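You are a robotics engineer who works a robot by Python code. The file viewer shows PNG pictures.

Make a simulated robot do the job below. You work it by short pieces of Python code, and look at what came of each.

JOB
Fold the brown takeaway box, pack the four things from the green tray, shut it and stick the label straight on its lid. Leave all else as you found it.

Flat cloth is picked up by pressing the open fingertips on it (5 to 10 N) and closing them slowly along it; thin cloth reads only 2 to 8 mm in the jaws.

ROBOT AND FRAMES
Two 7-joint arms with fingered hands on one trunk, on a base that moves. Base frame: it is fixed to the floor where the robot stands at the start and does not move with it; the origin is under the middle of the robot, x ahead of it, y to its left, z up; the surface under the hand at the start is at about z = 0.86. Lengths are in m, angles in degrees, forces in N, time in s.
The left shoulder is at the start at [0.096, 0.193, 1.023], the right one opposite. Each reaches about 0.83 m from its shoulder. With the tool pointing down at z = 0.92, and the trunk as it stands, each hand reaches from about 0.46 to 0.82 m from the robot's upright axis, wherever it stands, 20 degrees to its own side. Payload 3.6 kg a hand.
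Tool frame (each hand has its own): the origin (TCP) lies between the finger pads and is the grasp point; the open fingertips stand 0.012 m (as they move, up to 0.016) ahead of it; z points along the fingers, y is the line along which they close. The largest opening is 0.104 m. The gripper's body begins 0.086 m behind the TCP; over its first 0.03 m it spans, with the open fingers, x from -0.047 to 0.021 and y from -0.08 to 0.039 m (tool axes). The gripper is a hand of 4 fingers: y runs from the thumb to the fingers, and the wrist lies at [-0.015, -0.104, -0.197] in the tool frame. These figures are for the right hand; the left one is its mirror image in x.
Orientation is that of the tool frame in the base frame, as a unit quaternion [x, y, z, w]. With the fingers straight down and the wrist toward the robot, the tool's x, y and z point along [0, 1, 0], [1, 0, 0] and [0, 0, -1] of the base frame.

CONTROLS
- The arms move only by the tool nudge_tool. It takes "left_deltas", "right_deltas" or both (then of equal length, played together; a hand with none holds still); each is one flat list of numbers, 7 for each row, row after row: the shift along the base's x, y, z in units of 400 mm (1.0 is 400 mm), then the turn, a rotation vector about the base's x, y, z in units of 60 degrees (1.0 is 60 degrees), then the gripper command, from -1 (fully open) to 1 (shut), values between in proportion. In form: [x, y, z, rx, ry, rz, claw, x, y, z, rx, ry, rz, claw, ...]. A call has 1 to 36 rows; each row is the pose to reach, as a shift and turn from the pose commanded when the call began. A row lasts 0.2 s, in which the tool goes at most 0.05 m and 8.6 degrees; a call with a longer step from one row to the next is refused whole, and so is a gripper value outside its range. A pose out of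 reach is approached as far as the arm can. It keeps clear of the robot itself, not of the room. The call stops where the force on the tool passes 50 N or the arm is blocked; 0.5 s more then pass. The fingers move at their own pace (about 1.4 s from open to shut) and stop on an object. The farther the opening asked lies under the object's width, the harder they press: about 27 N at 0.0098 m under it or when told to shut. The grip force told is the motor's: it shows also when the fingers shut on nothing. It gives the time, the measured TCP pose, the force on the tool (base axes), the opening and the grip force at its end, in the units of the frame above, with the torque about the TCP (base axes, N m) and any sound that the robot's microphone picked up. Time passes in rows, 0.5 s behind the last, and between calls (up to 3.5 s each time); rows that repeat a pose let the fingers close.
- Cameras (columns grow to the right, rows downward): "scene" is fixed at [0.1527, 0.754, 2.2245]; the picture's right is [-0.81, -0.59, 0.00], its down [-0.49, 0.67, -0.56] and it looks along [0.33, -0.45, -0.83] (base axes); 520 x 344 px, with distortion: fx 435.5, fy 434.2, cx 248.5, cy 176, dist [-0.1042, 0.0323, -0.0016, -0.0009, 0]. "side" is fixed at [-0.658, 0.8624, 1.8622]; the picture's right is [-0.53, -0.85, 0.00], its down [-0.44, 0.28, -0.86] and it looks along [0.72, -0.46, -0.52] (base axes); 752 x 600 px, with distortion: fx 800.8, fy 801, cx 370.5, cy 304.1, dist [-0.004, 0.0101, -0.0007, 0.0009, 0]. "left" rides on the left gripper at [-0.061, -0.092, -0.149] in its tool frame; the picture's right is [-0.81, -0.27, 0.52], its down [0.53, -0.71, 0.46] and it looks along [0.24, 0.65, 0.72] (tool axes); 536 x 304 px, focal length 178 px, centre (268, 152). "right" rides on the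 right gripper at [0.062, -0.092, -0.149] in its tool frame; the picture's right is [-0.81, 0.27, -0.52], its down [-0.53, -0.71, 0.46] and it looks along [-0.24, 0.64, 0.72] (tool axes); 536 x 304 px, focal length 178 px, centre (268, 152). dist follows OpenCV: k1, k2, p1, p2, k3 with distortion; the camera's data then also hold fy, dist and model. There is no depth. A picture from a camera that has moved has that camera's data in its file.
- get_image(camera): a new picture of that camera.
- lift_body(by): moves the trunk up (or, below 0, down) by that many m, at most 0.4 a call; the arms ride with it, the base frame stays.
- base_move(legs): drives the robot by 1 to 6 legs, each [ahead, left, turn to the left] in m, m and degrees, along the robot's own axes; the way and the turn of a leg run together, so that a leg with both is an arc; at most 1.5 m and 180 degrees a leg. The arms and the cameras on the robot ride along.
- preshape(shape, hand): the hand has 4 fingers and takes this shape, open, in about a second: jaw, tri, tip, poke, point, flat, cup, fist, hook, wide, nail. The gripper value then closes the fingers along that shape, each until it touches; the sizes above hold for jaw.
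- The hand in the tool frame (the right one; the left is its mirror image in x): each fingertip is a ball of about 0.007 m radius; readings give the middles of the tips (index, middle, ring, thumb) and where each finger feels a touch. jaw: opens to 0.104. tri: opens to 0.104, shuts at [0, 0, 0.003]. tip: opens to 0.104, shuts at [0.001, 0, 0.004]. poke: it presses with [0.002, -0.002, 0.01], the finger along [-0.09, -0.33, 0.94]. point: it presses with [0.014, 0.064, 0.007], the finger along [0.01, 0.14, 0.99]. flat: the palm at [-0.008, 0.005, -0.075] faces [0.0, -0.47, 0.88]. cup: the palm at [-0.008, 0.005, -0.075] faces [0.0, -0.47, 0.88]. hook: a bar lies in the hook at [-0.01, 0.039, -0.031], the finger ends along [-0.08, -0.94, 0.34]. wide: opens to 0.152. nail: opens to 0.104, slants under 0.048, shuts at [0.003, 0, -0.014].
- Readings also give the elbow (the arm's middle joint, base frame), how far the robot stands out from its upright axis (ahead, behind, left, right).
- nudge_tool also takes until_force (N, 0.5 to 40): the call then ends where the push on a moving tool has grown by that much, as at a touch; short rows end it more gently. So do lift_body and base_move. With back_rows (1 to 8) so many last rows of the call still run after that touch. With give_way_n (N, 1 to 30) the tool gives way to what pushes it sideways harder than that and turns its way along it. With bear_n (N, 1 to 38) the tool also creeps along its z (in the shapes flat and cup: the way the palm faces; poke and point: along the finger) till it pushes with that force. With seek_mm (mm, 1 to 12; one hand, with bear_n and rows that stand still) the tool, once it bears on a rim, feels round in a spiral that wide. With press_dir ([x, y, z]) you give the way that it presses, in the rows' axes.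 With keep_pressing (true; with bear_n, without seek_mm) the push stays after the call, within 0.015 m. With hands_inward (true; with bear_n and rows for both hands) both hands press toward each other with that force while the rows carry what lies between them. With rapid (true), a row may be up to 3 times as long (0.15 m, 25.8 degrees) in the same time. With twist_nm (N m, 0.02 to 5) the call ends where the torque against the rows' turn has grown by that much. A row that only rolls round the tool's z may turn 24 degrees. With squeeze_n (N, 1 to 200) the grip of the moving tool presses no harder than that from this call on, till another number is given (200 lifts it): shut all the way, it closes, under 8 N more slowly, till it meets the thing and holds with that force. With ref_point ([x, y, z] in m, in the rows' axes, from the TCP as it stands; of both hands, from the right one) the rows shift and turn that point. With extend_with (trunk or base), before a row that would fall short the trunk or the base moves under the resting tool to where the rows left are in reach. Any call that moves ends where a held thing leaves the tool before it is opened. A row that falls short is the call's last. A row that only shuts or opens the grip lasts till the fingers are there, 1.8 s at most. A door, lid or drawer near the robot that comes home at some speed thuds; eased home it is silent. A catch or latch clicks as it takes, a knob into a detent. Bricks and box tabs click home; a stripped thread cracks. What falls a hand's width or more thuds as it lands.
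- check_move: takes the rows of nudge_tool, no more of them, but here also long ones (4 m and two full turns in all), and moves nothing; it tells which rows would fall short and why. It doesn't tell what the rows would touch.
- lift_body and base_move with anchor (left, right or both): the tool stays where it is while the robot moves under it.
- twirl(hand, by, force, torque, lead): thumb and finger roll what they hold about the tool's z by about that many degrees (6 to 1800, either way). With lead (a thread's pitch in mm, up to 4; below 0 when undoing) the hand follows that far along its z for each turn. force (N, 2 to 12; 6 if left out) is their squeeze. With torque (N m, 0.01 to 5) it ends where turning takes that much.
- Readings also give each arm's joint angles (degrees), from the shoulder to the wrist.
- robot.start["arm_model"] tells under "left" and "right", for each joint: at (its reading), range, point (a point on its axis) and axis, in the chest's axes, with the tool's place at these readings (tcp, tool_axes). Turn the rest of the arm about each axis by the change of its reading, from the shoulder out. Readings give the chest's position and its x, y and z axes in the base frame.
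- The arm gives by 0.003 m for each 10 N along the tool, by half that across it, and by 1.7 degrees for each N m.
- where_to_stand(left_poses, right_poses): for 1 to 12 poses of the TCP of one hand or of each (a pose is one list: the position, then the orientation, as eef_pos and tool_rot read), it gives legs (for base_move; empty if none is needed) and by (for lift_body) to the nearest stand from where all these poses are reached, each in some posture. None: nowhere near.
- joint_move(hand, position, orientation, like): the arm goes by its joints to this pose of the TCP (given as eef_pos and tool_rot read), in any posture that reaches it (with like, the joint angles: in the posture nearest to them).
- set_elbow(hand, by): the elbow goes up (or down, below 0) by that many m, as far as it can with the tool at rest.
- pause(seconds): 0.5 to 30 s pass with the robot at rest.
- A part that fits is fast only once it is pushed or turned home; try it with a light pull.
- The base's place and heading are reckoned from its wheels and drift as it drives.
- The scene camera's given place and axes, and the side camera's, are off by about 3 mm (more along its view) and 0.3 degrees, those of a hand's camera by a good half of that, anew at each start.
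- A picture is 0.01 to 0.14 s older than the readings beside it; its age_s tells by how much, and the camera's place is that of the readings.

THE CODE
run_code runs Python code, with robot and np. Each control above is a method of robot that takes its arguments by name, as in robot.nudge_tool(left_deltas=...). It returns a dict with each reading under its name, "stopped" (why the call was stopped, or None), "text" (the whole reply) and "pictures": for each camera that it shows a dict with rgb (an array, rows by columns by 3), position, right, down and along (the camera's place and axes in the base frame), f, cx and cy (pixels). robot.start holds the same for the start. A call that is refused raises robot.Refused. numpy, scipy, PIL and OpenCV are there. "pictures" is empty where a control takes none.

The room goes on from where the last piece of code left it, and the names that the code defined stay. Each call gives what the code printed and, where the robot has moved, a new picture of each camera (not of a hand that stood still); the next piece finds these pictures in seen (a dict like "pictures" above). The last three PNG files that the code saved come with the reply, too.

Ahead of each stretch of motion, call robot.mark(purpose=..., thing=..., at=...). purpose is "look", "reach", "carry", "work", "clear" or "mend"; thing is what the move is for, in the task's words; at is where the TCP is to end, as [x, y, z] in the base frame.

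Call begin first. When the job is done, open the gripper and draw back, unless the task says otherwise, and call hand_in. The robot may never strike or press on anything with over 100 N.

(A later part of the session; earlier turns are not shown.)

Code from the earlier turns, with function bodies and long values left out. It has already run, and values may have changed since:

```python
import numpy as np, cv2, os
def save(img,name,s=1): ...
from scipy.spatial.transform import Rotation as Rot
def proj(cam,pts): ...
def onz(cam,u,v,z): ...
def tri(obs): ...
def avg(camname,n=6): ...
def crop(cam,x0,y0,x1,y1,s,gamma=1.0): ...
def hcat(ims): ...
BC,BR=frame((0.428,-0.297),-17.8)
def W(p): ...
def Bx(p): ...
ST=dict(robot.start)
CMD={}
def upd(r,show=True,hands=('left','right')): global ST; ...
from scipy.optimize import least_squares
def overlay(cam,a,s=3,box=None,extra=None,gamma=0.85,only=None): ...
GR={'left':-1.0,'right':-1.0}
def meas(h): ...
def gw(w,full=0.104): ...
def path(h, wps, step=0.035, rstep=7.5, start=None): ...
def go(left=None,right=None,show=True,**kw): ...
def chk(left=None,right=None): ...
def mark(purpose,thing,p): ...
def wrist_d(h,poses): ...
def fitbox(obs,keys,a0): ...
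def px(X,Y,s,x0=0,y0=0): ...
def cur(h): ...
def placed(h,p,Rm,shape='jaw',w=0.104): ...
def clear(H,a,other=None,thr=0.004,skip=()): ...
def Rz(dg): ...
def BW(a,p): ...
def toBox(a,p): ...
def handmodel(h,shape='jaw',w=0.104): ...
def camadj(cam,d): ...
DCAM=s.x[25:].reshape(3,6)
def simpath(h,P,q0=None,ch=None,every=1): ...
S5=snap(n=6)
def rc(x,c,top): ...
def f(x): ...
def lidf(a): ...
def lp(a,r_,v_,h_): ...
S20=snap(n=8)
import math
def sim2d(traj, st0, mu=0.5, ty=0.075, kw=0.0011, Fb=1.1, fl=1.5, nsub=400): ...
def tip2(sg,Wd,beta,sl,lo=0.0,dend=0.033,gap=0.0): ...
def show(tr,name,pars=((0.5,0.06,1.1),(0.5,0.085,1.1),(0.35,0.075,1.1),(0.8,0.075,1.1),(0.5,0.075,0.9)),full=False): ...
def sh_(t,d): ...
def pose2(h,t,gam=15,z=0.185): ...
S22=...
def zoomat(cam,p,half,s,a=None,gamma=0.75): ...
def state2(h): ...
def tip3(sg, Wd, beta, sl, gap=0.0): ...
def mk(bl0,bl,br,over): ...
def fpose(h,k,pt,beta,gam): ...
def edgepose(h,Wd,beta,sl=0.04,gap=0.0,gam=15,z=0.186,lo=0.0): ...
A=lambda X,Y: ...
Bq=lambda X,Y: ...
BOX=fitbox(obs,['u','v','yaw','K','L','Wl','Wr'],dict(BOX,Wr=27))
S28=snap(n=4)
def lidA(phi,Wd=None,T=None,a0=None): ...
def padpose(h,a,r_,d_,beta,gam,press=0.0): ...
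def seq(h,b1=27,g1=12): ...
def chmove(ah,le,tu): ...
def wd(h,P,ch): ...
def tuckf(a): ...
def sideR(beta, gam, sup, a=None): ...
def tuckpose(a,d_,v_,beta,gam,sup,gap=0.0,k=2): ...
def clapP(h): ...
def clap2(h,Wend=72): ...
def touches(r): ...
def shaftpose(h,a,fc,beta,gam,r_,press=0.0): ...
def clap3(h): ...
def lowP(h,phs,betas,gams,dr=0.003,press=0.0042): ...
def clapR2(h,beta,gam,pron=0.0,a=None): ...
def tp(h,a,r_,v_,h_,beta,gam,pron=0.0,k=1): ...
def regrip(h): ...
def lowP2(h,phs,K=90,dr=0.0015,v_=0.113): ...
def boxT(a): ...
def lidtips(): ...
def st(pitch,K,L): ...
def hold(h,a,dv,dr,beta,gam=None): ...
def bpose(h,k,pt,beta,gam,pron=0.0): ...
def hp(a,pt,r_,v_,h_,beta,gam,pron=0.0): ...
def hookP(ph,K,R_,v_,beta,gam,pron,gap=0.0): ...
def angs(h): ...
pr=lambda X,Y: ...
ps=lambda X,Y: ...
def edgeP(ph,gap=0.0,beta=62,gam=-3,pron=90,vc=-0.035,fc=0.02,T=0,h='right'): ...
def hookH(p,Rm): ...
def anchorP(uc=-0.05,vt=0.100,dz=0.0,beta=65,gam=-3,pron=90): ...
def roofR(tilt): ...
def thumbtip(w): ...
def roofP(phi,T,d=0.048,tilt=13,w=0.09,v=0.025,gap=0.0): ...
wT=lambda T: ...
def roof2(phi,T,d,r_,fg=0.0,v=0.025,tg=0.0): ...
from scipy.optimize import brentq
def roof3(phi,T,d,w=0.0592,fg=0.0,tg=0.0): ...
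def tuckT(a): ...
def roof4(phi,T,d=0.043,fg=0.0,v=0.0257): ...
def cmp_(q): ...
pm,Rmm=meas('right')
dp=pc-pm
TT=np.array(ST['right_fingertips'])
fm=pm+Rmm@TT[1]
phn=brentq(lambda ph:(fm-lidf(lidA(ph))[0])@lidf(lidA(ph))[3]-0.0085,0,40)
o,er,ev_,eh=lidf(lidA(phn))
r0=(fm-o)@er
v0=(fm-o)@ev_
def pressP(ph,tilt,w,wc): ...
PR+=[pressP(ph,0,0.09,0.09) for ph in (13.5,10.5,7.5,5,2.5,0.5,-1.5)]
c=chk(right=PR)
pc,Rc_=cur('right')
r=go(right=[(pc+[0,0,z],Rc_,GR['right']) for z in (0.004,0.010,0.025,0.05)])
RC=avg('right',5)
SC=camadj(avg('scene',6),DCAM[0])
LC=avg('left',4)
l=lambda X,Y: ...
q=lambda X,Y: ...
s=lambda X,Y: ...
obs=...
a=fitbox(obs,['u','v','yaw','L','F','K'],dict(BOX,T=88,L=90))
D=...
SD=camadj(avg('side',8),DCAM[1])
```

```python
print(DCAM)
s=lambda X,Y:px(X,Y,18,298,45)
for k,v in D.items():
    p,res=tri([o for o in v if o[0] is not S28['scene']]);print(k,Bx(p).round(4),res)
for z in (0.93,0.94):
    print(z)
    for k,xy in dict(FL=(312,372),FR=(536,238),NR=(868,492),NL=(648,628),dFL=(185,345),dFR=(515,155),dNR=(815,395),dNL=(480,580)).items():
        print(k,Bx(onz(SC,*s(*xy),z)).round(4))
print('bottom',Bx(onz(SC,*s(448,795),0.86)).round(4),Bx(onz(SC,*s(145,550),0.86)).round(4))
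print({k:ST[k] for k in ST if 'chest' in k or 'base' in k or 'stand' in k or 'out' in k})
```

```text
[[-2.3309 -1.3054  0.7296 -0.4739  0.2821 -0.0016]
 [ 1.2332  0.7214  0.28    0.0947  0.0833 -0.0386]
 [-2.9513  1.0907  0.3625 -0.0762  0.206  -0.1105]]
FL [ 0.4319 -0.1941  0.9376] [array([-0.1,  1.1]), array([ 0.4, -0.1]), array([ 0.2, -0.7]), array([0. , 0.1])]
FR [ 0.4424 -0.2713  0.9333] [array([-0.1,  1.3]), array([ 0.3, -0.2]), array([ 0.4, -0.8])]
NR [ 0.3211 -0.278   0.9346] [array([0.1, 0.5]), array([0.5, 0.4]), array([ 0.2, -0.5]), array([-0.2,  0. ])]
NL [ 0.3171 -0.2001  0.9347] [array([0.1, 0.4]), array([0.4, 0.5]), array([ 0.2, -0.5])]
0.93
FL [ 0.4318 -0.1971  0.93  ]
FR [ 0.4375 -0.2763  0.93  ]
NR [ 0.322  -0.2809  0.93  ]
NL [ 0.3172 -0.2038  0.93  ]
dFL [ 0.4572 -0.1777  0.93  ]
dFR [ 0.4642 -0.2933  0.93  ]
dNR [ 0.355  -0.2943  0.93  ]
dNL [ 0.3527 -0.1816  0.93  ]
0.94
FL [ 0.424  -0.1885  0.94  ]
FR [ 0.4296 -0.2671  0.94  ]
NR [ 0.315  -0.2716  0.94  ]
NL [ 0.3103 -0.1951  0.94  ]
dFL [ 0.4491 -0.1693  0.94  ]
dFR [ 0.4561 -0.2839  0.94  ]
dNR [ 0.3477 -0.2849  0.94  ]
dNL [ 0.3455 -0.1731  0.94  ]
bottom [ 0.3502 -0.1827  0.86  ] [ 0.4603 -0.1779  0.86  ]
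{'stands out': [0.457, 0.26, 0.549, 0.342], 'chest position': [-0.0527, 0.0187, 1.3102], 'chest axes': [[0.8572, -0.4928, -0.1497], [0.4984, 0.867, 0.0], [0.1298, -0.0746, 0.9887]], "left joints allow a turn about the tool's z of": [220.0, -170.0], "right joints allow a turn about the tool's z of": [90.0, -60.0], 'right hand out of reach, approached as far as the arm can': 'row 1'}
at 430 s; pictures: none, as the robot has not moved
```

```python
LAB=dict(c=np.array([0.318,-0.2385,0.9345]),yaw=3.2)
def upR(yaw,pitch,roll=0):
    # palm up: tool z forward, y down
    z=np.array([1,0,0.]);y=np.array([0,0,-1.]);R_=np.c_[np.cross(y,z),y,z]
    return Rz(yaw)@Rot.from_euler('y',pitch,degrees=True).as_matrix()@Rot.from_euler('x',roll,degrees=True).as_matrix()@R_
def P7(p,Rm): return [float(x) for x in W(p)]+[float(x) for x in Rot.from_matrix(BR@Rm).as_quat()]
eL=Rz(LAB['yaw'])@np.array([1.,0,0])
for name,Rm in (('up0',upR(3.2,0)),('up8',upR(3.2,8)),('up8y-15',upR(-12,8)),('down30',upR(3.2,30,180))):
    p=LAB['c']+eL*0.012
    r=robot.where_to_stand(right_poses=[P7(p,Rm),P7(p-eL*0.05,Rm),P7(p+[0,0,0.05],Rm)]);print(name,r['text'])
H=handmodel('right','jaw',0.03)
for k,v in H.items(): print(k,v[:,:4].round(3).tolist()[::2])
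print(robot.start['text'][:3000])
```

```text
up0 legs: [[0.225, 0.0, 0.0]]
by: -0.1
up8 legs: [[0.225, 0.0, 0.0]]
by: -0.1
up8y-15 legs: [[0.225, 0.0, 0.0]]
by: -0.1
down30 legs: [[0.15, 0.0, 0.0]]
by: -0.3
idx [[0.008, 0.026, -0.07, 0.01], [0.007, 0.027, -0.05, 0.01], [0.006, 0.028, -0.031, 0.009], [0.006, 0.025, -0.02, 0.008], [0.006, 0.023, -0.009, 0.008], [0.006, 0.022, -0.003, 0.008], [0.006, 0.022, 0.004, 0.008]]
mid [[-0.013, 0.026, -0.066, 0.01], [-0.012, 0.027, -0.048, 0.01], [-0.011, 0.028, -0.031, 0.009], [-0.011, 0.025, -0.02, 0.008], [-0.011, 0.023, -0.009, 0.008], [-0.011, 0.022, -0.003, 0.008], [-0.011, 0.022, 0.004, 0.008]]
ring [[-0.034, 0.026, -0.07, 0.01], [-0.031, 0.027, -0.05, 0.01], [-0.028, 0.028, -0.031, 0.009], [-0.028, 0.025, -0.02, 0.008], [-0.028, 0.023, -0.009, 0.008], [-0.028, 0.022, -0.003, 0.008], [-0.028, 0.022, 0.004, 0.008]]
thumb [[0.0, -0.025, -0.095, 0.018], [0.0, -0.027, -0.081, 0.018], [0.0, -0.029, -0.067, 0.018], [0.0, -0.031, -0.054, 0.015], [0.0, -0.032, -0.041, 0.012], [0.0, -0.031, -0.029, 0.011], [0.0, -0.03, -0.017, 0.01], [0.0, -0.027, -0.007, 0.008], [0.0, -0.023, 0.003, 0.008]]
palm [[0.008, 0.018, -0.079, 0.014], [0.006, -0.007, -0.095, 0.016], [0.004, -0.032, -0.11, 0.017], [-0.013, 0.018, -0.079, 0.014], [-0.013, -0.007, -0.095, 0.016], [-0.013, -0.032, -0.11, 0.017], [-0.033, 0.018, -0.079, 0.014], [-0.032, -0.007, -0.095, 0.016], [-0.03, -0.032, -0.11, 0.017]]
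wrist [[-0.015, -0.055, -0.131, 0.033], [-0.015, -0.08, -0.165, 0.035], [-0.015, -0.104, -0.197, 0.055]]
cam [[0.02, -0.07, -0.14, 0.008], [0.048, -0.085, -0.146, 0.013]]
time_s: 0.0
left_eef_pos: [0.5344, -0.0251, 1.0455]
left_tool_rot: [0.707, 0.707, -0.001, 0.0]
left_wrist_force: [-0.7, 0.7, -0.1]
left_ft_torque: [0.0, -0.01, 0.01]
left_grip_width: 0.1037
left_gripper_force: 0.0
left_shape: jaw
left_fingertips: [[-0.0057, 0.0581, 0.0033], [0.0105, 0.0585, 0.0034], [0.0281, 0.0606, 0.0], [0.0005, -0.0593, 0.0013]]
left_joint angles: [135.2, 11.3, -57.9, 94.9, 61.2, -115.2, 68.9]
left_elbow: [0.4014, 0.2291, 1.0836]
right_eef_pos: [0.2981, -0.4222, 1.0082]
right_tool_rot: [0.706, 0.708, 0.0, 0.001]
right_wrist_force: [0.1, 0.7, 0.0]
right_ft_torque: [0.0, -0.02, 0.0]
right_grip_width: 0.1036
right_gripper_force: 0.0
right_shape: jaw
right_fingertips: [[0.0061, 0.0582, 0.0028], [-0.0105, 0.0593, 0.0046], [-0.028, 0.0589, 0.0], [0.0, -0.0596, 0.0021]]
right_joint angles: [9.3, 70.6, 89.5, 126.9, 97.9, -113.9, 19.1]
right_elbow: [0.0594, -0.4962, 0.9589]
trunk travel left (down, up): [-0.25, 0.286]
robot x, y, heading: [-0.0031, 0.0044, 0.0]
stands out: [0.611, 0.292, 0.297, 0.557]
chest position: [0.079, -0.0001, 1.0339]
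chest axes: [[0.8012, 0.0, -0.5984], [0.0, 1.0, 0.0], [0.5984, 0.0, 0.8012]]
at 430 s; pictures: scene, side
```

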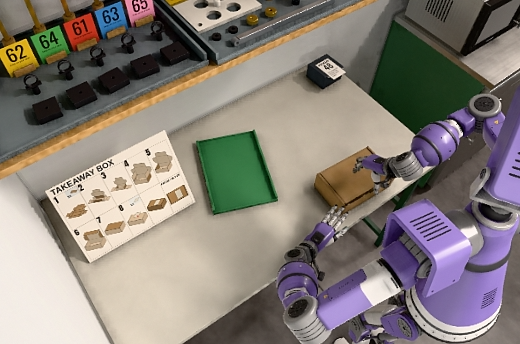

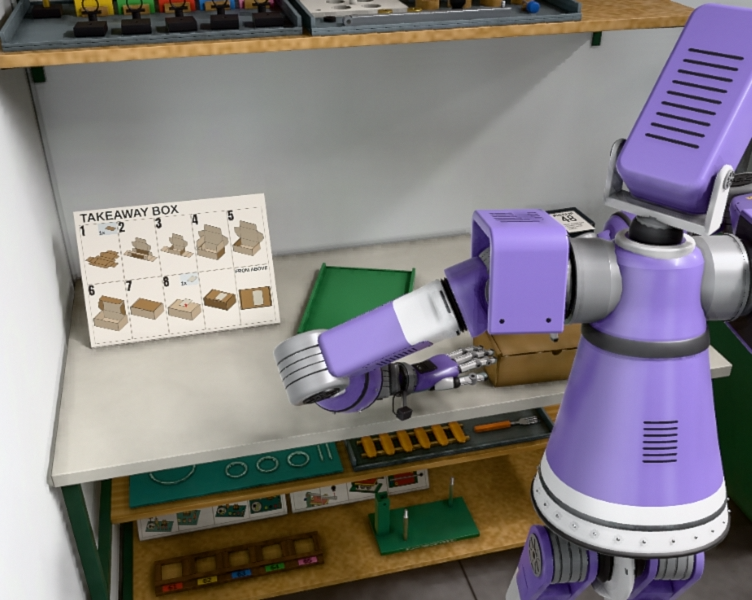

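```python
xb,yb,hb=ST['robot x, y, heading'];bB=Bx([xb,yb,0])[:2];hB=hb-math.degrees(math.atan2(BR[1,0],BR[0,0]));print(bB,hB)
tgt=np.array([-0.335,0.03]);hT=0.0
def ride(p,Rm,b0,h0,b1,h1):
    Q=Rz(h1-h0);return np.r_[b1,0]+Q@(p-np.r_[b0,0]),Q@Rm
pre=np.array([0.20,-0.245,0.975]);Rpre=upR(3.2,4)
pi_,Ri=ride(pre,Rpre,tgt,hT,bB,hB);print(pi_)
pc,Rc_=cur('right')
def rollpath(pc,Rc_,p1,R1,sign,n,lift=0.06):
    rv=Rot.from_matrix(R1@Rc_.T).as_rotvec();an=np.linalg.norm(rv);ax=rv/an
    if np.sign(ax[0])!=sign: ax=-ax;an=2*np.pi-an
    out=[]
    for i in range(1,n+1):
        t=i/n;sm=t*t*(3-2*t)
        out.append((pc+(p1-pc)*(0.5*t+0.5*sm)+np.array([0,0,lift])*math.sin(math.pi*t**0.85),Rot.from_rotvec(ax*an*t).as_matrix()@Rc_,GR['right']))
    return out,math.degrees(an),ax
for sign in (1,-1):
    P,an,ax=rollpath(pc,Rc_,pi_,Ri,sign,23);print(sign,an,ax,wrist_d('right',P)[::4])
    c=chk(right=P);qe=simpath('right',P,every=6)
    print([ (i,cl) for i,(p,Rm,g) in enumerate(P) for cl in [clear(placed('right',p,Rm,'jaw',0.092),BOX,placed('left',*meas('left'),'flat',0.104),thr=0.015)] if cl])
```

```text
[-0.5404  0.1504] -12.099999999999998
[-0.075  -0.2306  0.975 ]
1 184.26126879297624 [ 0.6835 -0.0727 -0.7264] [0.339 0.312 0.308 0.327 0.36  0.395]
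every row is in reach
right fingertips at the last pose, as now bent (base frame): [[0.283, -0.499, 0.921], [0.291, -0.484, 0.922], [0.294, -0.468, 0.921], [0.29, -0.496, 1.026]]
0 [-0.162  0.093  1.015] [  91.   25. -103.  123.   37.  -82.  104.] err 0.0 elbow [-0.31 -0.2   1.26]
6 [-0.14   0.014  1.05 ] [ 65.  46. -72. 130.  30. -80. 125.] err 0.0 elbow [-0.42 -0.28  1.18]
12 [-0.112 -0.092  1.043] [ 18.  27. -12. 126.  22. -79. 122.] err 0.0 elbow [-0.53 -0.19  1.04]
18 [-0.086 -0.189  1.006] [ 15.   2.  12. 114.  16. -73. 134.] err 0.0 elbow [-0.52 -0.07  1.  ]
22 [-0.075 -0.231  0.975] [ 20.  -8.  22. 106.  10. -69. 152.] err 0.0 elbow [-0.48 -0.03  1.01]
[]
-1 175.73873120702376 [-0.6835  0.0727  0.7264] [0.348 0.35  0.347 0.346 0.359 0.39 ]
every row is in reach
right fingertips at the last pose, as now bent (base frame): [[0.283, -0.499, 0.921], [0.291, -0.484, 0.922], [0.294, -0.468, 0.921], [0.29, -0.496, 1.026]]
0 [-0.162  0.093  1.015] [  95.   21. -106.  121.   41.  -82.   92.] err 0.0 elbow [-0.3  -0.19  1.28]
6 [-0.14   0.014  1.05 ] [ 100.   27. -105.  121.   45.  -82.   41.] err 0.0 elbow [-0.32 -0.21  1.31]
12 [-0.112 -0.092  1.043] [ 89.  42. -99. 121.  32. -79. -16.] err 0.0 elbow [-0.37 -0.27  1.26]
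18 [-0.086 -0.189  1.006] [ 68.  56. -85. 115.  18. -61. -73.] err 0.0 elbow [-0.46 -0.31  1.21]
22 [-0.075 -0.231  0.975] [  62.   61.  -85.  106.   14.  -43. -104.] err 0.0 elbow [-0.49 -0.32  1.2 ]
[]
at 430 s; pictures: scene, side
```

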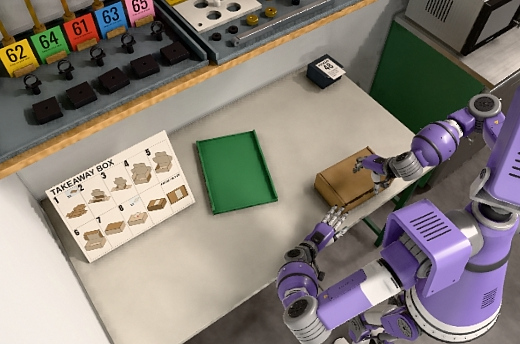

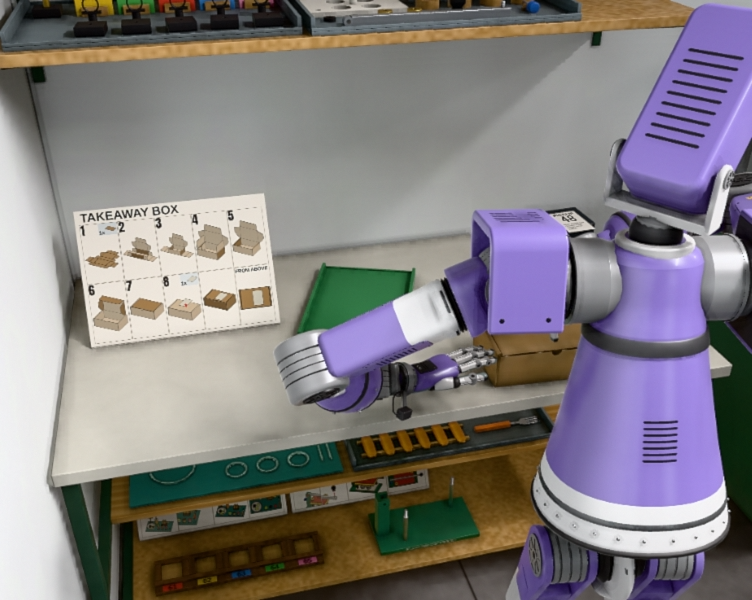

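```python
P,an,ax=rollpath(pc,Rc_,pi_,Ri,-1,22,lift=0.05)
pin=LAB['c']+eL*0.013
virt=lambda p,Rm,b,h:ride(np.array(p),Rm,np.array(b),h,bB,hB)+(GR['right'],)
Q=[virt(pin-eL*0.05,upR(3.2,4),tgt,hT),virt(pin+eL*0.01,upR(3.2,4),tgt,hT),virt(pin+[0,0,0.05],upR(3.2,4),tgt,hT)]
print(wrist_d('right',Q))
c=chk(right=P+Q);simpath('right',Q,q0=qe)
for b,h in (((-0.555,0.03),0),((-0.56,0.13),0),((-0.56,0.15),-12)):
    Q2=[virt(BW(BOX,[-0.04,0,0.16]),upR(BOX['yaw'],10),b,h),virt(BW(BOX,[-0.04,0,0.123]),upR(BOX['yaw'],26),b,h),virt(BW(BOX,[-0.10,0,0.135]),upR(BOX['yaw'],26),b,h)]
    print(b,h,wrist_d('right',Q2));c=chk(right=P+Q2);simpath('right',Q2,q0=qe)
```

```text
[0.497 0.549 0.518]
every row is in reach
right fingertips at the last pose, as now bent (base frame): [[0.4, -0.558, 0.931], [0.408, -0.543, 0.931], [0.412, -0.527, 0.93], [0.407, -0.555, 1.036]]
0 [ 0.005 -0.243  0.934] [  66.   47.  -88.   80.   19.  -33. -110.] err 0.0 elbow [-0.42 -0.28  1.18]
1 [ 0.064 -0.253  0.934] [  73.   36.  -94.   60.   32.  -24. -118.] err 0.0 elbow [-0.37 -0.25  1.19]
2 [ 0.055 -0.251  0.984] [  78.   43.  -94.   73.   34.  -31. -118.] err 0.0 elbow [-0.39 -0.27  1.22]
(-0.555, 0.03) 0 [0.381 0.405 0.365]
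every row is in reach
right fingertips at the last pose, as now bent (base frame): [[0.268, -0.117, 0.945], [0.277, -0.103, 0.945], [0.283, -0.087, 0.946], [0.308, -0.136, 1.041]]
0 [-0.129  0.108  1.02 ] [  80.    8. -103.  113.   27. -100.  -70.] err 0.0 elbow [-0.29 -0.12  1.2 ]
1 [-0.129  0.108  0.984] [  84.    9. -103.  107.   45.  -88.  -73.] err 0.0 elbow [-0.29 -0.12  1.22]
2 [-0.187  0.124  0.996] [  90.    5. -109.  117.   50.  -90.  -58.] err 0.0 elbow [-0.27 -0.1   1.25]
(-0.56, 0.13) 0 [0.324 0.353 0.305]
every row is in reach
right fingertips at the last pose, as now bent (base frame): [[0.223, -0.206, 0.945], [0.232, -0.192, 0.945], [0.237, -0.176, 0.946], [0.262, -0.225, 1.041]]
0 [-0.145  0.009  1.02 ] [ 72.  29. -96. 126.  18. -98. -80.] err 0.0 elbow [-0.35 -0.22  1.18]
1 [-0.145  0.009  0.984] [ 79.  29. -98. 119.  39. -88. -81.] err 0.0 elbow [-0.34 -0.22  1.21]
2 [-0.203  0.025  0.996] [  86.   26. -107.  131.   41.  -91.  -67.] err 0.0 elbow [-0.32 -0.21  1.23]
(-0.56, 0.15) -12 [0.344 0.377 0.324]
every row is in reach
right fingertips at the last pose, as now bent (base frame): [[0.256, -0.165, 0.945], [0.262, -0.149, 0.945], [0.264, -0.133, 0.946], [0.299, -0.176, 1.041]]
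0 [-0.124  0.074  1.02 ] [ 70.  23. -93. 122.  17. -92. -91.] err 0.0 elbow [-0.34 -0.19  1.16]
1 [-0.124  0.074  0.984] [ 77.  21. -95. 114.  39. -85. -92.] err 0.0 elbow [-0.32 -0.18  1.19]
2 [-0.184  0.078  0.996] [  83.   21. -104.  126.   40.  -89.  -79.] err 0.0 elbow [-0.31 -0.18  1.22]
at 430 s; pictures: scene, side
```

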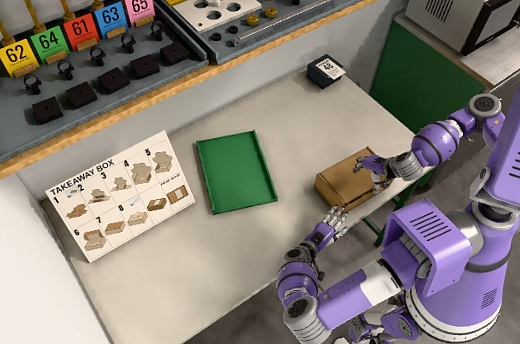

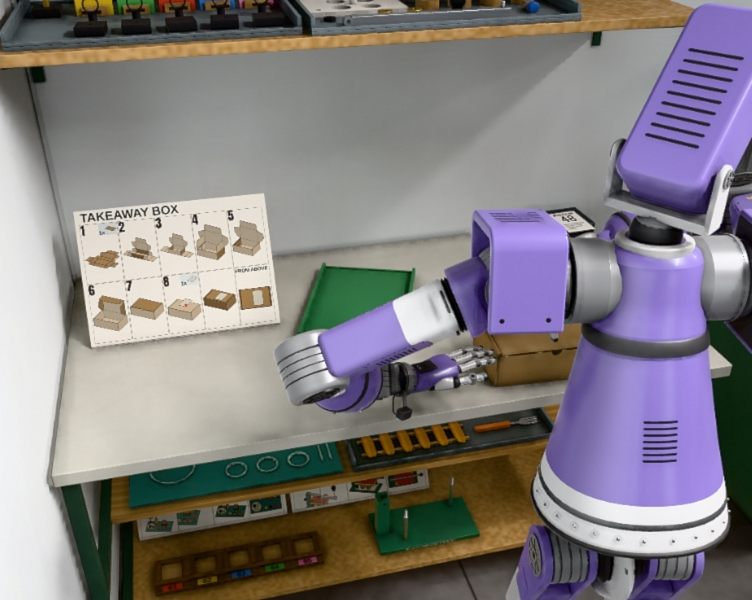

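```python
mark('reach','label',pi_)
r=robot.preshape(shape='tri',hand='right');upd(r,hands=('right',));GR['right']=-1;print(ST['right_fingertips'])
pc,Rc_=cur('right')
P,an,ax=rollpath(pc,Rc_,pi_,Ri,-1,22,lift=0.05)
P=[(p,Rm,-1+(gw(0.036)+1)*min(1,(i+1)/8)) for i,(p,Rm,g) in enumerate(P)]
pl,Rl=cur('left')
PL=[(pl+np.array([0,0.0,0.055])*min(1,(i+1)/8),Rl,-1) for i in range(22)]
c=chk(left=PL,right=P)
if 'every row' in c['text']:
    r=go(left=PL,right=P);print(ST['right_fingertips'])
```

```text
t 430.4 stopped: None
  right B [-0.1645  0.1005  1.0016] y [ 1.   -0.05 -0.  ] z [-0. -0. -1.] F_B [0.2 0.2 0. ] w 0.0985 gf 0.0 q [95.8, 20.8, -109.0, 120.7, 39.6, -79.6, 101.9]
[[0.0092, 0.0579, 0.0033], [-0.0094, 0.0592, 0.0036], [-0.0247, -0.007, -0.0527], [-0.0006, -0.0591, 0.0016]]
every row is in reach
left fingertips at the last pose, as now bent (base frame): [[0.296, -0.021, 1.014], [0.318, -0.033, 1.014], [0.34, -0.024, 1.014], [0.269, 0.024, 1.01]]
right fingertips at the last pose, as now bent (base frame): [[0.281, -0.502, 0.916], [0.29, -0.486, 0.915], [0.249, -0.448, 0.984], [0.289, -0.496, 1.032]]
t 435.5 stopped: None
  left B [-0.2162  0.2897  0.9403] y [ 0.23 -0.81  0.55] z [ 0.17 -0.52 -0.84] F_B [ 0.4  0.2 -0.1] w 0.096 gf 0.1 q [-11.7, 76.7, -24.7, 113.5, -11.3, 27.1, 53.4]
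  right B [-0.074  -0.2301  0.973 ] y [-0.05  0.01 -1.  ] z [ 0.99 -0.16 -0.05] F_B [-0.   0.1 -0.3] w 0.0355 gf 0.2 q [92.7, 56.4, -126.3, 105.6, 2.9, -40.6, -74.9]
  > left joints allow a turn about the tool's z of: [230.0, -150.0]
  > right joints allow a turn about the tool's z of: [270.0, -150.0]
[[0.0082, 0.0252, 0.0045], [-0.0084, 0.025, 0.0041], [-0.0252, -0.0073, -0.0547], [-0.0004, -0.0258, 0.0033]]
at 436 s; pictures: scene, right, left, side
```

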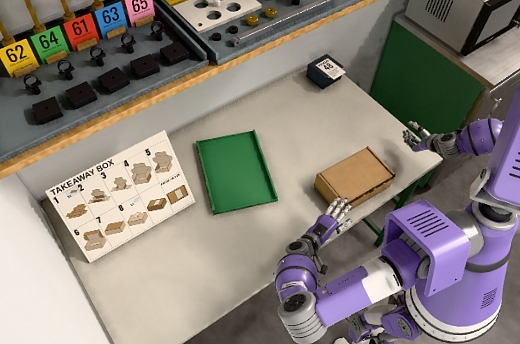

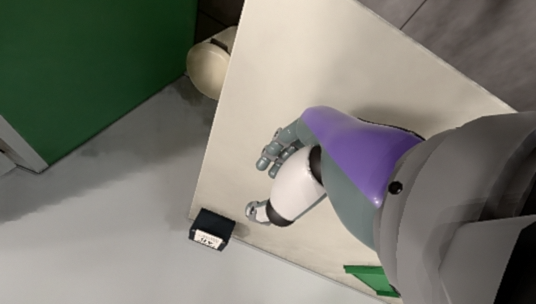

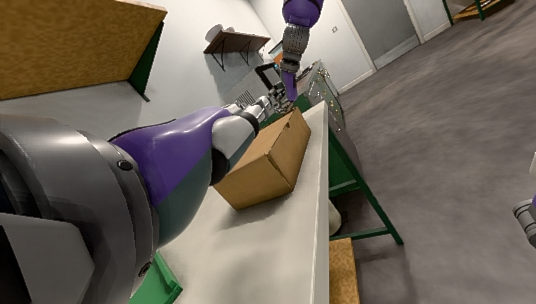

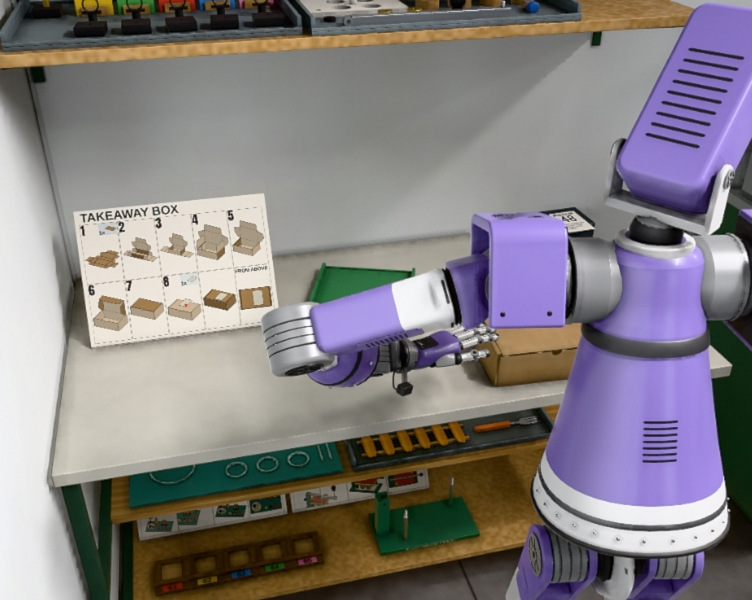

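```python
SCbox=camadj(avg('scene',8),DCAM[0]);LCbox=avg('left',4)
mark('reach','label',pre)
r=robot.base_move(legs=[[0.217,-0.098,12.1]]);upd(r);CMD.clear()
xb,yb,hb=ST['robot x, y, heading'];print(Bx([xb,yb,0])[:2],hb-math.degrees(math.atan2(BR[1,0],BR[0,0])))
RC=avg('right',5);SC=camadj(avg('scene',6),DCAM[0])
def labpts(c,yaw,L=0.116,Wd=0.078):
    e=Rz(yaw)@np.array([1.,0,0]);n=Rz(yaw)@np.array([0,1.,0]);return [c+n*Wd/2,c-n*Wd/2,c-n*Wd/2+e*L,c+n*Wd/2+e*L]
uv=proj(RC,W(np.array(labpts(LAB['c'],LAB['yaw']))));print(uv)
x0,y0=int(uv[:,0].min()-35),int(uv[:,1].min()-45);print(x0,y0)
save(overlay(RC,None,8,(x0,y0,x0+140,y0+110),extra=labpts(LAB['c'],LAB['yaw'])),'a.png')
```

```text
t 437.6 stopped: None
  left B [-0.0483  0.2373  0.9406] y [ 0.4  -0.74  0.55] z [ 0.28 -0.47 -0.84] F_B [-0.2 -0.4  0.6] w 0.096 gf 0.0 q [-11.7, 76.7, -24.7, 113.5, -11.3, 27.1, 53.4]
  right B [ 0.2007 -0.2417  0.9727] y [-0.05 -0.   -1.  ] z [ 1.    0.07 -0.05] F_B [ 0.8  0.2 -0.9] w 0.0355 gf 0.1 q [93.1, 56.7, -126.6, 105.6, 3.1, -39.8, -75.2]
[-0.3376  0.0348] 0.0
[[252.1796 203.8559]
 [210.7818 180.8205]
 [192.21   202.6102]
 [225.871  219.6471]]
157 135
at 438 s; pictures: scene, right, left, side, a.png
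```

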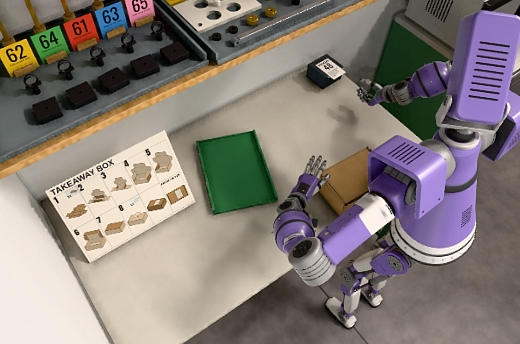

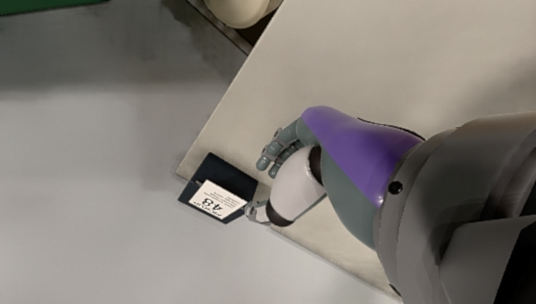

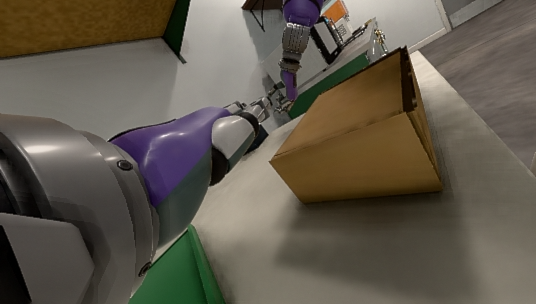

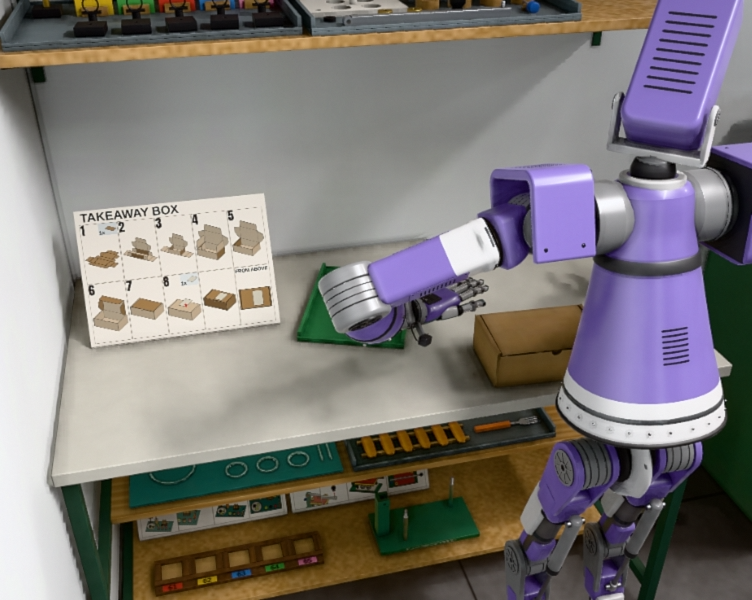

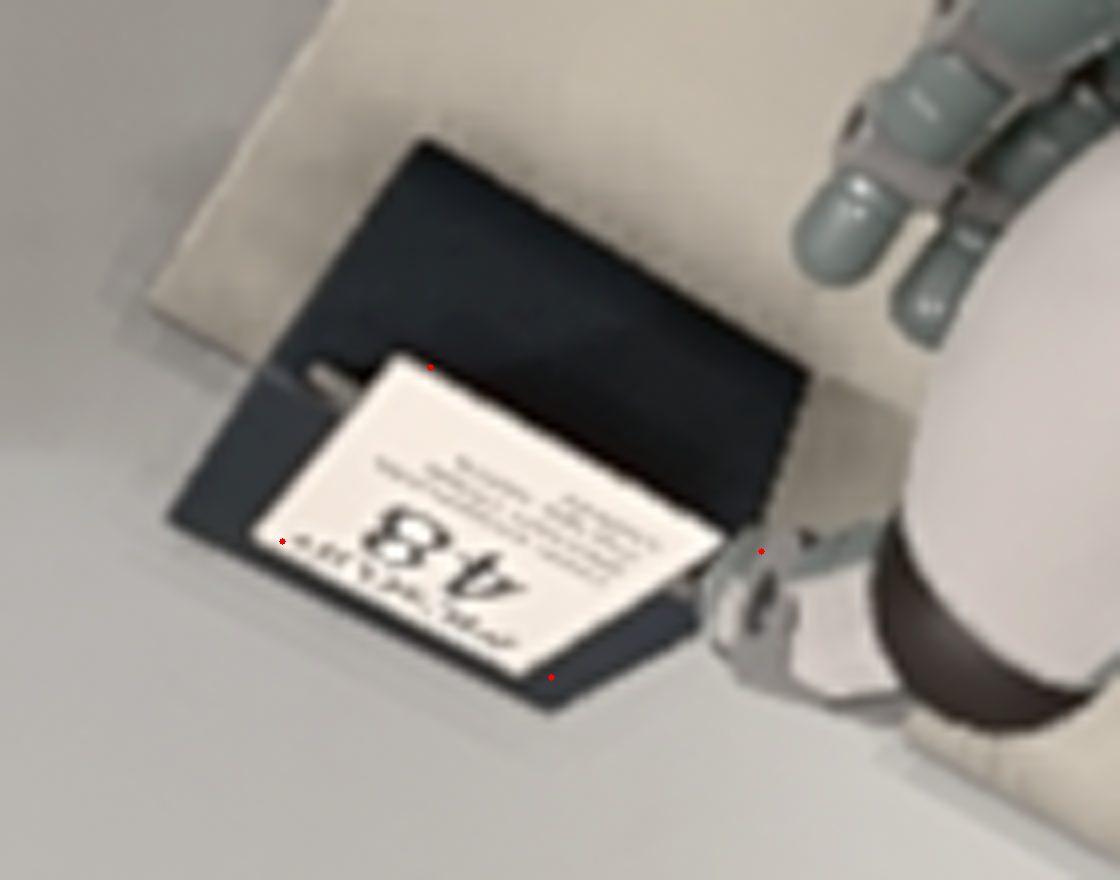

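```python
q=lambda X,Y:px(X,Y,8,157,135)
pix=dict(NL=q(730,538),NR=q(392,349),FR=q(248,535),FL=q(519,679))
for k,v in pix.items(): print(k,Bx(onz(RC,*v,0.9345)).round(4))
print('disp bottom',Bx(onz(RC,*q(423,137),0.86)).round(4),Bx(onz(RC,*q(812,372),0.86)).round(4),'top far',Bx(onz(RC,*q(165,520),0.934)).round(4),Bx(onz(RC,*q(553,716),0.934)).round(4),'top near R',Bx(onz(RC,*q(262,368),0.934)).round(4),'bar',Bx(onz(RC,*q(312,372),0.932)).round(4))
def fl(x):
    P_=labpts(np.array([x[0],x[1],x[2]]),x[3],0.116,0.078);return (proj(RC,W(np.array(P_)))-np.array(list(pix.values()))).ravel()
s_=least_squares(fl,[0.318,-0.24,0.9345,3]);print(s_.x,s_.fun.round(1))
RCpre=RC
```

```text
NL [ 0.3179 -0.2064  0.9345]
NR [ 0.3219 -0.2853  0.9345]
FR [ 0.4431 -0.2781  0.9345]
FL [ 0.4434 -0.1974  0.9345]
disp bottom [ 0.3633 -0.3007  0.86  ] [ 0.3571 -0.1837  0.86  ] top far [ 0.4623 -0.296   0.934 ] [ 0.4575 -0.1796  0.934 ] top near R [ 0.3582 -0.3019  0.934 ] bar [ 0.3526 -0.2933  0.932 ]
[ 0.3142 -0.2472  0.9382  3.2004] [ 0.2  0.5 -0.4  0.3 -0.2 -0.2  0.5 -0.8]
at 438 s; pictures: none, as the robot has not moved
```

```python
LAB=dict(c=np.array([0.319,-0.246,0.9355]),yaw=3.0);eL=Rz(3.0)@np.array([1.,0,0])
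Rp=upR(3.0,4)
pin=LAB['c']+eL*0.009
g=GR['right']
P=path('right',[(pin-eL*0.06+[0,0,0.012],Rp,g),(pin-eL*0.028+[0,0,0.002],Rp,g),(pin+[0,0,0.0015],Rp,g,0.014)])
c=chk(right=P)
if 'every row' in c['text']:
    mark('reach','label',pin)
    r=go(right=P);print(ST['right_fingertips'])
    RC=avg('right',5)
    uv=proj(RC,W(np.array(labpts(LAB['c'],LAB['yaw'],0.12,0.08))));print(uv)
    save(overlay(RC,None,6,(150,110,340,260),extra=labpts(LAB['c'],LAB['yaw'],0.12,0.08)),'a.png')
```

```text
every row is in reach
right fingertips at the last pose, as now bent (base frame): [[0.664, -0.638, 0.912], [0.668, -0.622, 0.912], [0.618, -0.592, 0.948], [0.668, -0.631, 0.963]]
t 440.0 stopped: None
  right B [ 0.3269 -0.2444  0.9381] y [-0.07 -0.   -1.  ] z [ 1.    0.05 -0.07] F_B [0.  0.3 0.1] w 0.0355 gf 0.1 q [87.5, 36.0, -125.0, 66.1, 17.1, -20.1, -79.7]
  > right joints allow a turn about the tool's z of: [80.0, -100.0]
[[0.0082, 0.0252, 0.0045], [-0.0084, 0.025, 0.0041], [-0.0252, -0.0073, -0.0547], [-0.0004, -0.0258, 0.0033]]
[[301.0087 200.9703]
 [236.2658 161.7713]
 [201.1423 201.4933]
 [248.8282 225.9736]]
at 440 s; pictures: scene, right, side, a.png
```

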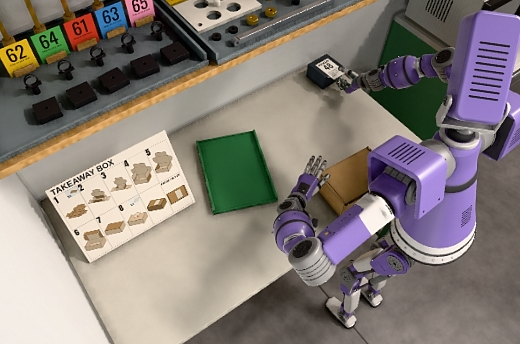

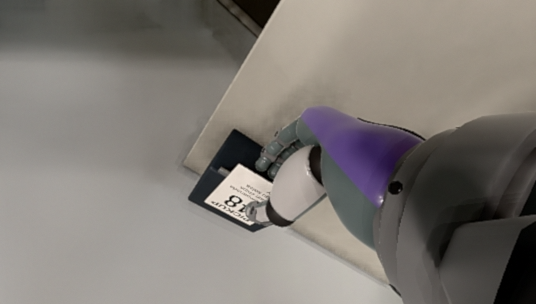

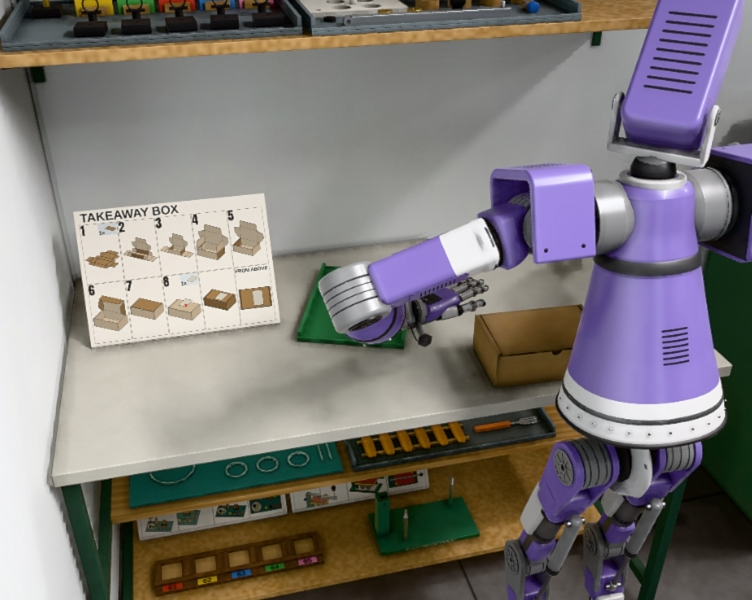

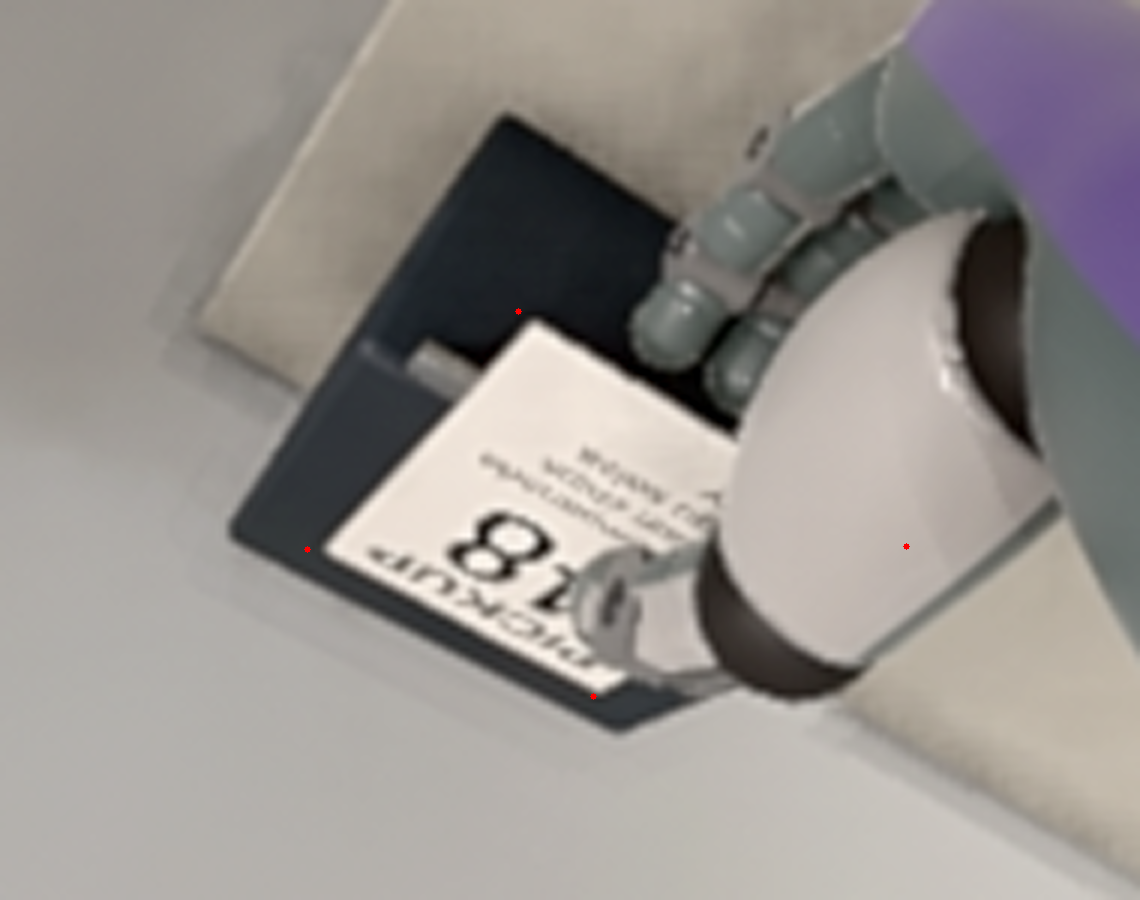

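```python
q2=lambda X,Y:px(X,Y,6,150,110)
pix2=dict(NR=q2(533,316),FR=q2(322,548),FL=q2(598,695))
for k,v in pix2.items():
    p,res=tri([(RC,*v),(RCpre,*pix[k])]);print(k,Bx(p).round(4),res,Bx(onz(RC,*v,0.9355)).round(4))
print('disp bottom',Bx(onz(RC,*q2(505,112),0.86)).round(4),'top near R',Bx(onz(RC,*q2(358,343),0.9345)).round(4))
print(meas('right')[0],cur('right')[0])
```

```text
NR [ 0.3167 -0.2851  0.9376] [array([-0.5, -0.8]), array([0.3, 0.5])] [ 0.3201 -0.2836  0.9355]
FR [ 0.4102 -0.2813  0.9463] [array([0., 0.]), array([-0., -0.])] [ 0.4364 -0.2774  0.9355]
FL [ 0.4281 -0.2023  0.9392] [array([-0.1,  0.6]), array([ 0.1, -0.4])] [ 0.4349 -0.1994  0.9355]
disp bottom [ 0.3604 -0.3007  0.86  ] top near R [ 0.355  -0.3015  0.9345]
[ 0.3269 -0.2444  0.9381] [ 0.328  -0.2455  0.937 ]
at 440 s; pictures: none, as the robot has not moved
```

```python
pc,Rc_=cur('right');p1=pc+[0.001,0,-0.001]
mark('reach','label',p1)
r=go(right=[(p1,Rc_,0.7),(p1,Rc_,1.0),(p1,Rc_,1.0)],squeeze_n=14);print(ST['right_fingertips'],r.get('right_touch'))
RC=avg('right',4);RCg=RC
save(crop(RC,150,110,340,260,6,0.85),'a.png')
```

```text
t 442.1 stopped: None
  right B [ 0.3285 -0.2449  0.9355] y [-0.06 -0.   -1.  ] z [ 1.    0.05 -0.06] F_B [ 0.2 -1.  -0.5] w 0.0 gf 13.6 q [87.1, 35.6, -124.8, 65.3, 17.0, -19.9, -79.6]
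  > left_mean force: [-0.07, -0.11, -0.12]
  > right_mean force: [-0.76, -0.03, 0.04]
  > right_touch: [[0.0074, 0.0001, 0.0032], [-0.0079, -0.0019, 0.004], -, [0.0004, -0.0011, 0.0028]]
  > right joints allow a turn about the tool's z of: [80.0, -100.0]
[[0.0075, 0.0053, 0.0032], [-0.0083, 0.0056, 0.0038], [-0.025, -0.0074, -0.0568], [0.0003, -0.006, 0.0033]] [[0.0074, 0.0001, 0.0032], [-0.0079, -0.0019, 0.004], None, [0.0004, -0.0011, 0.0028]]
at 442 s; pictures: scene, right, side, a.png
```

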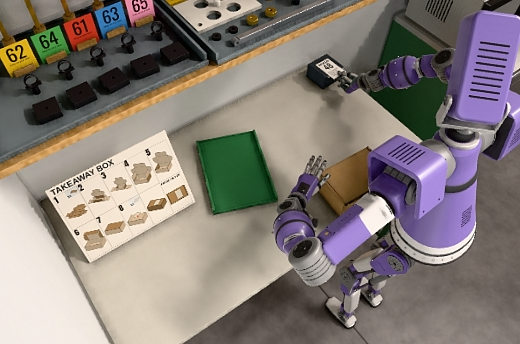

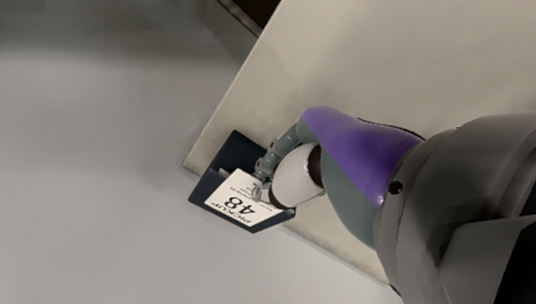

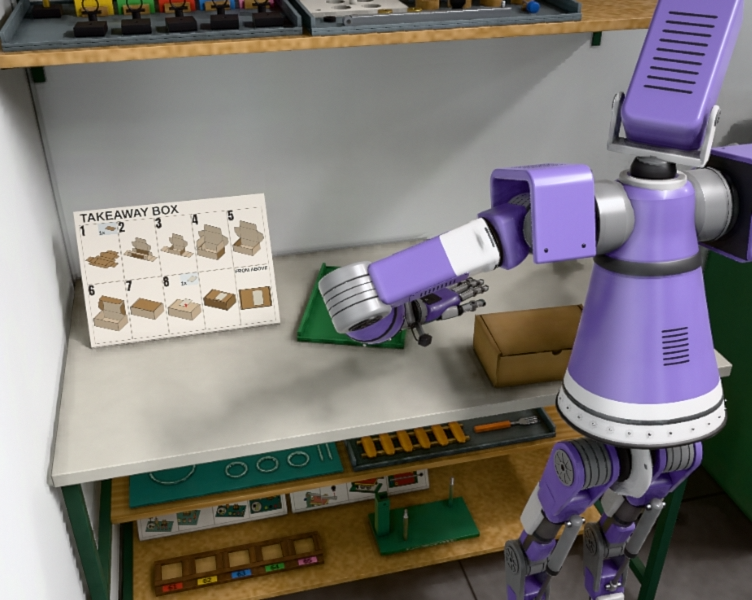

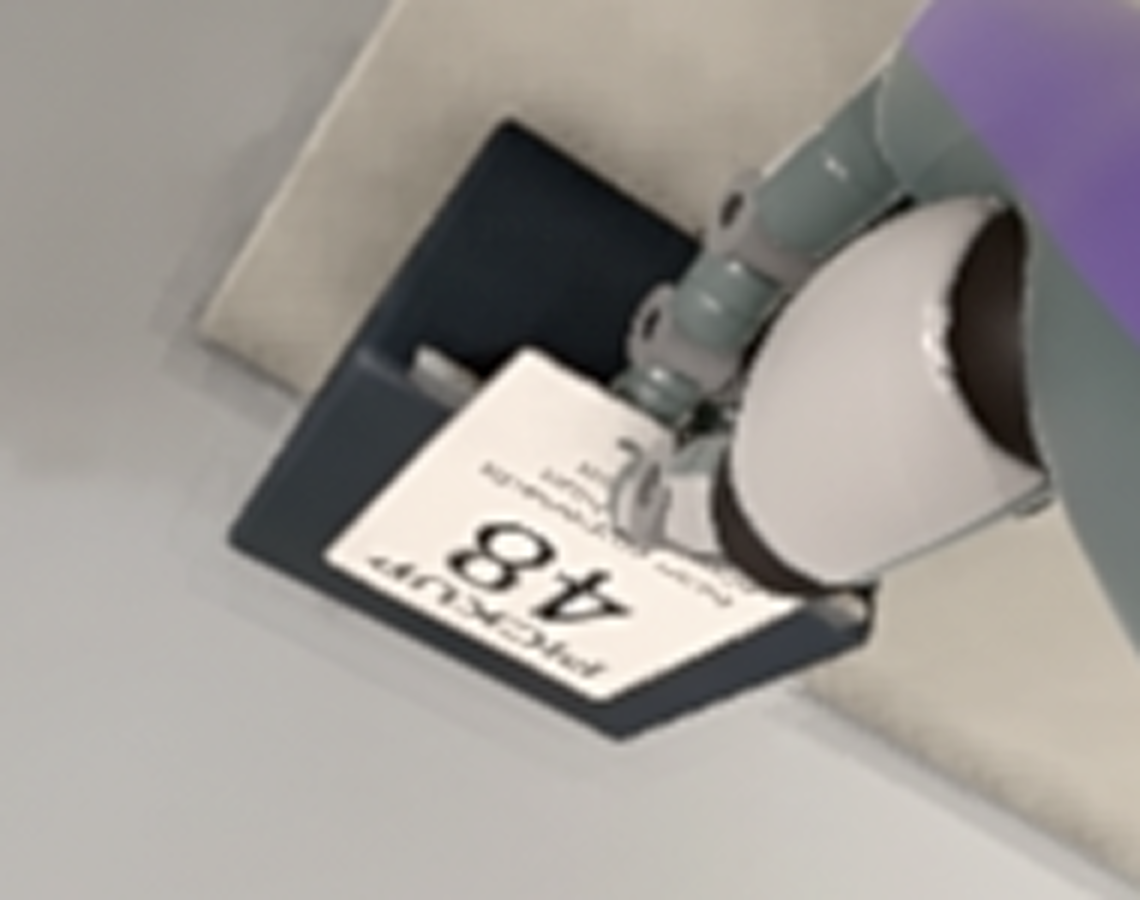

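```python
pc,Rc_=cur('right')
P=[(pc+eL*du+[0,0,dz],Rc_,1.0) for du,dz in ((0,0.005),(0.0005,0.010),(0.001,0.016),(0.002,0.023),(0.002,0.031))]
mark('carry','label',P[-1][0])
r=go(right=P,until_force=6);print(ST['right_fingertips'],r.get('right_touch'))
RC=avg('right',4);SC=camadj(avg('scene',6),DCAM[0])
save(crop(RC,150,100,340,260,6,0.85),'a.png');save(crop(SC,298,40,368,100,14,0.8),'b.png')
```

```text
t 443.9 stopped: None
  right B [ 0.3294 -0.2448  0.9667] y [-0.07 -0.   -1.  ] z [ 1.    0.05 -0.07] F_B [-0.8  0.6  0.1] w 0.0 gf 14.2 q [93.2, 37.5, -127.5, 70.7, 22.7, -21.5, -83.3]
  > right_touch: [[0.0077, 0.0006, 0.0026], [-0.0079, -0.0007, 0.0047], -, [0.0005, 0.0001, 0.0033]]
  > right joints allow a turn about the tool's z of: [90.0, -120.0]
[[0.0075, 0.0053, 0.0032], [-0.0092, 0.0043, 0.0045], [-0.0249, -0.0051, -0.0663], [0.0011, -0.0057, 0.0039]] [[0.0077, 0.0006, 0.0026], [-0.0079, -0.0007, 0.0047], None, [0.0005, 0.0001, 0.0033]]
at 444 s; pictures: scene, right, side, a.png, b.png
```

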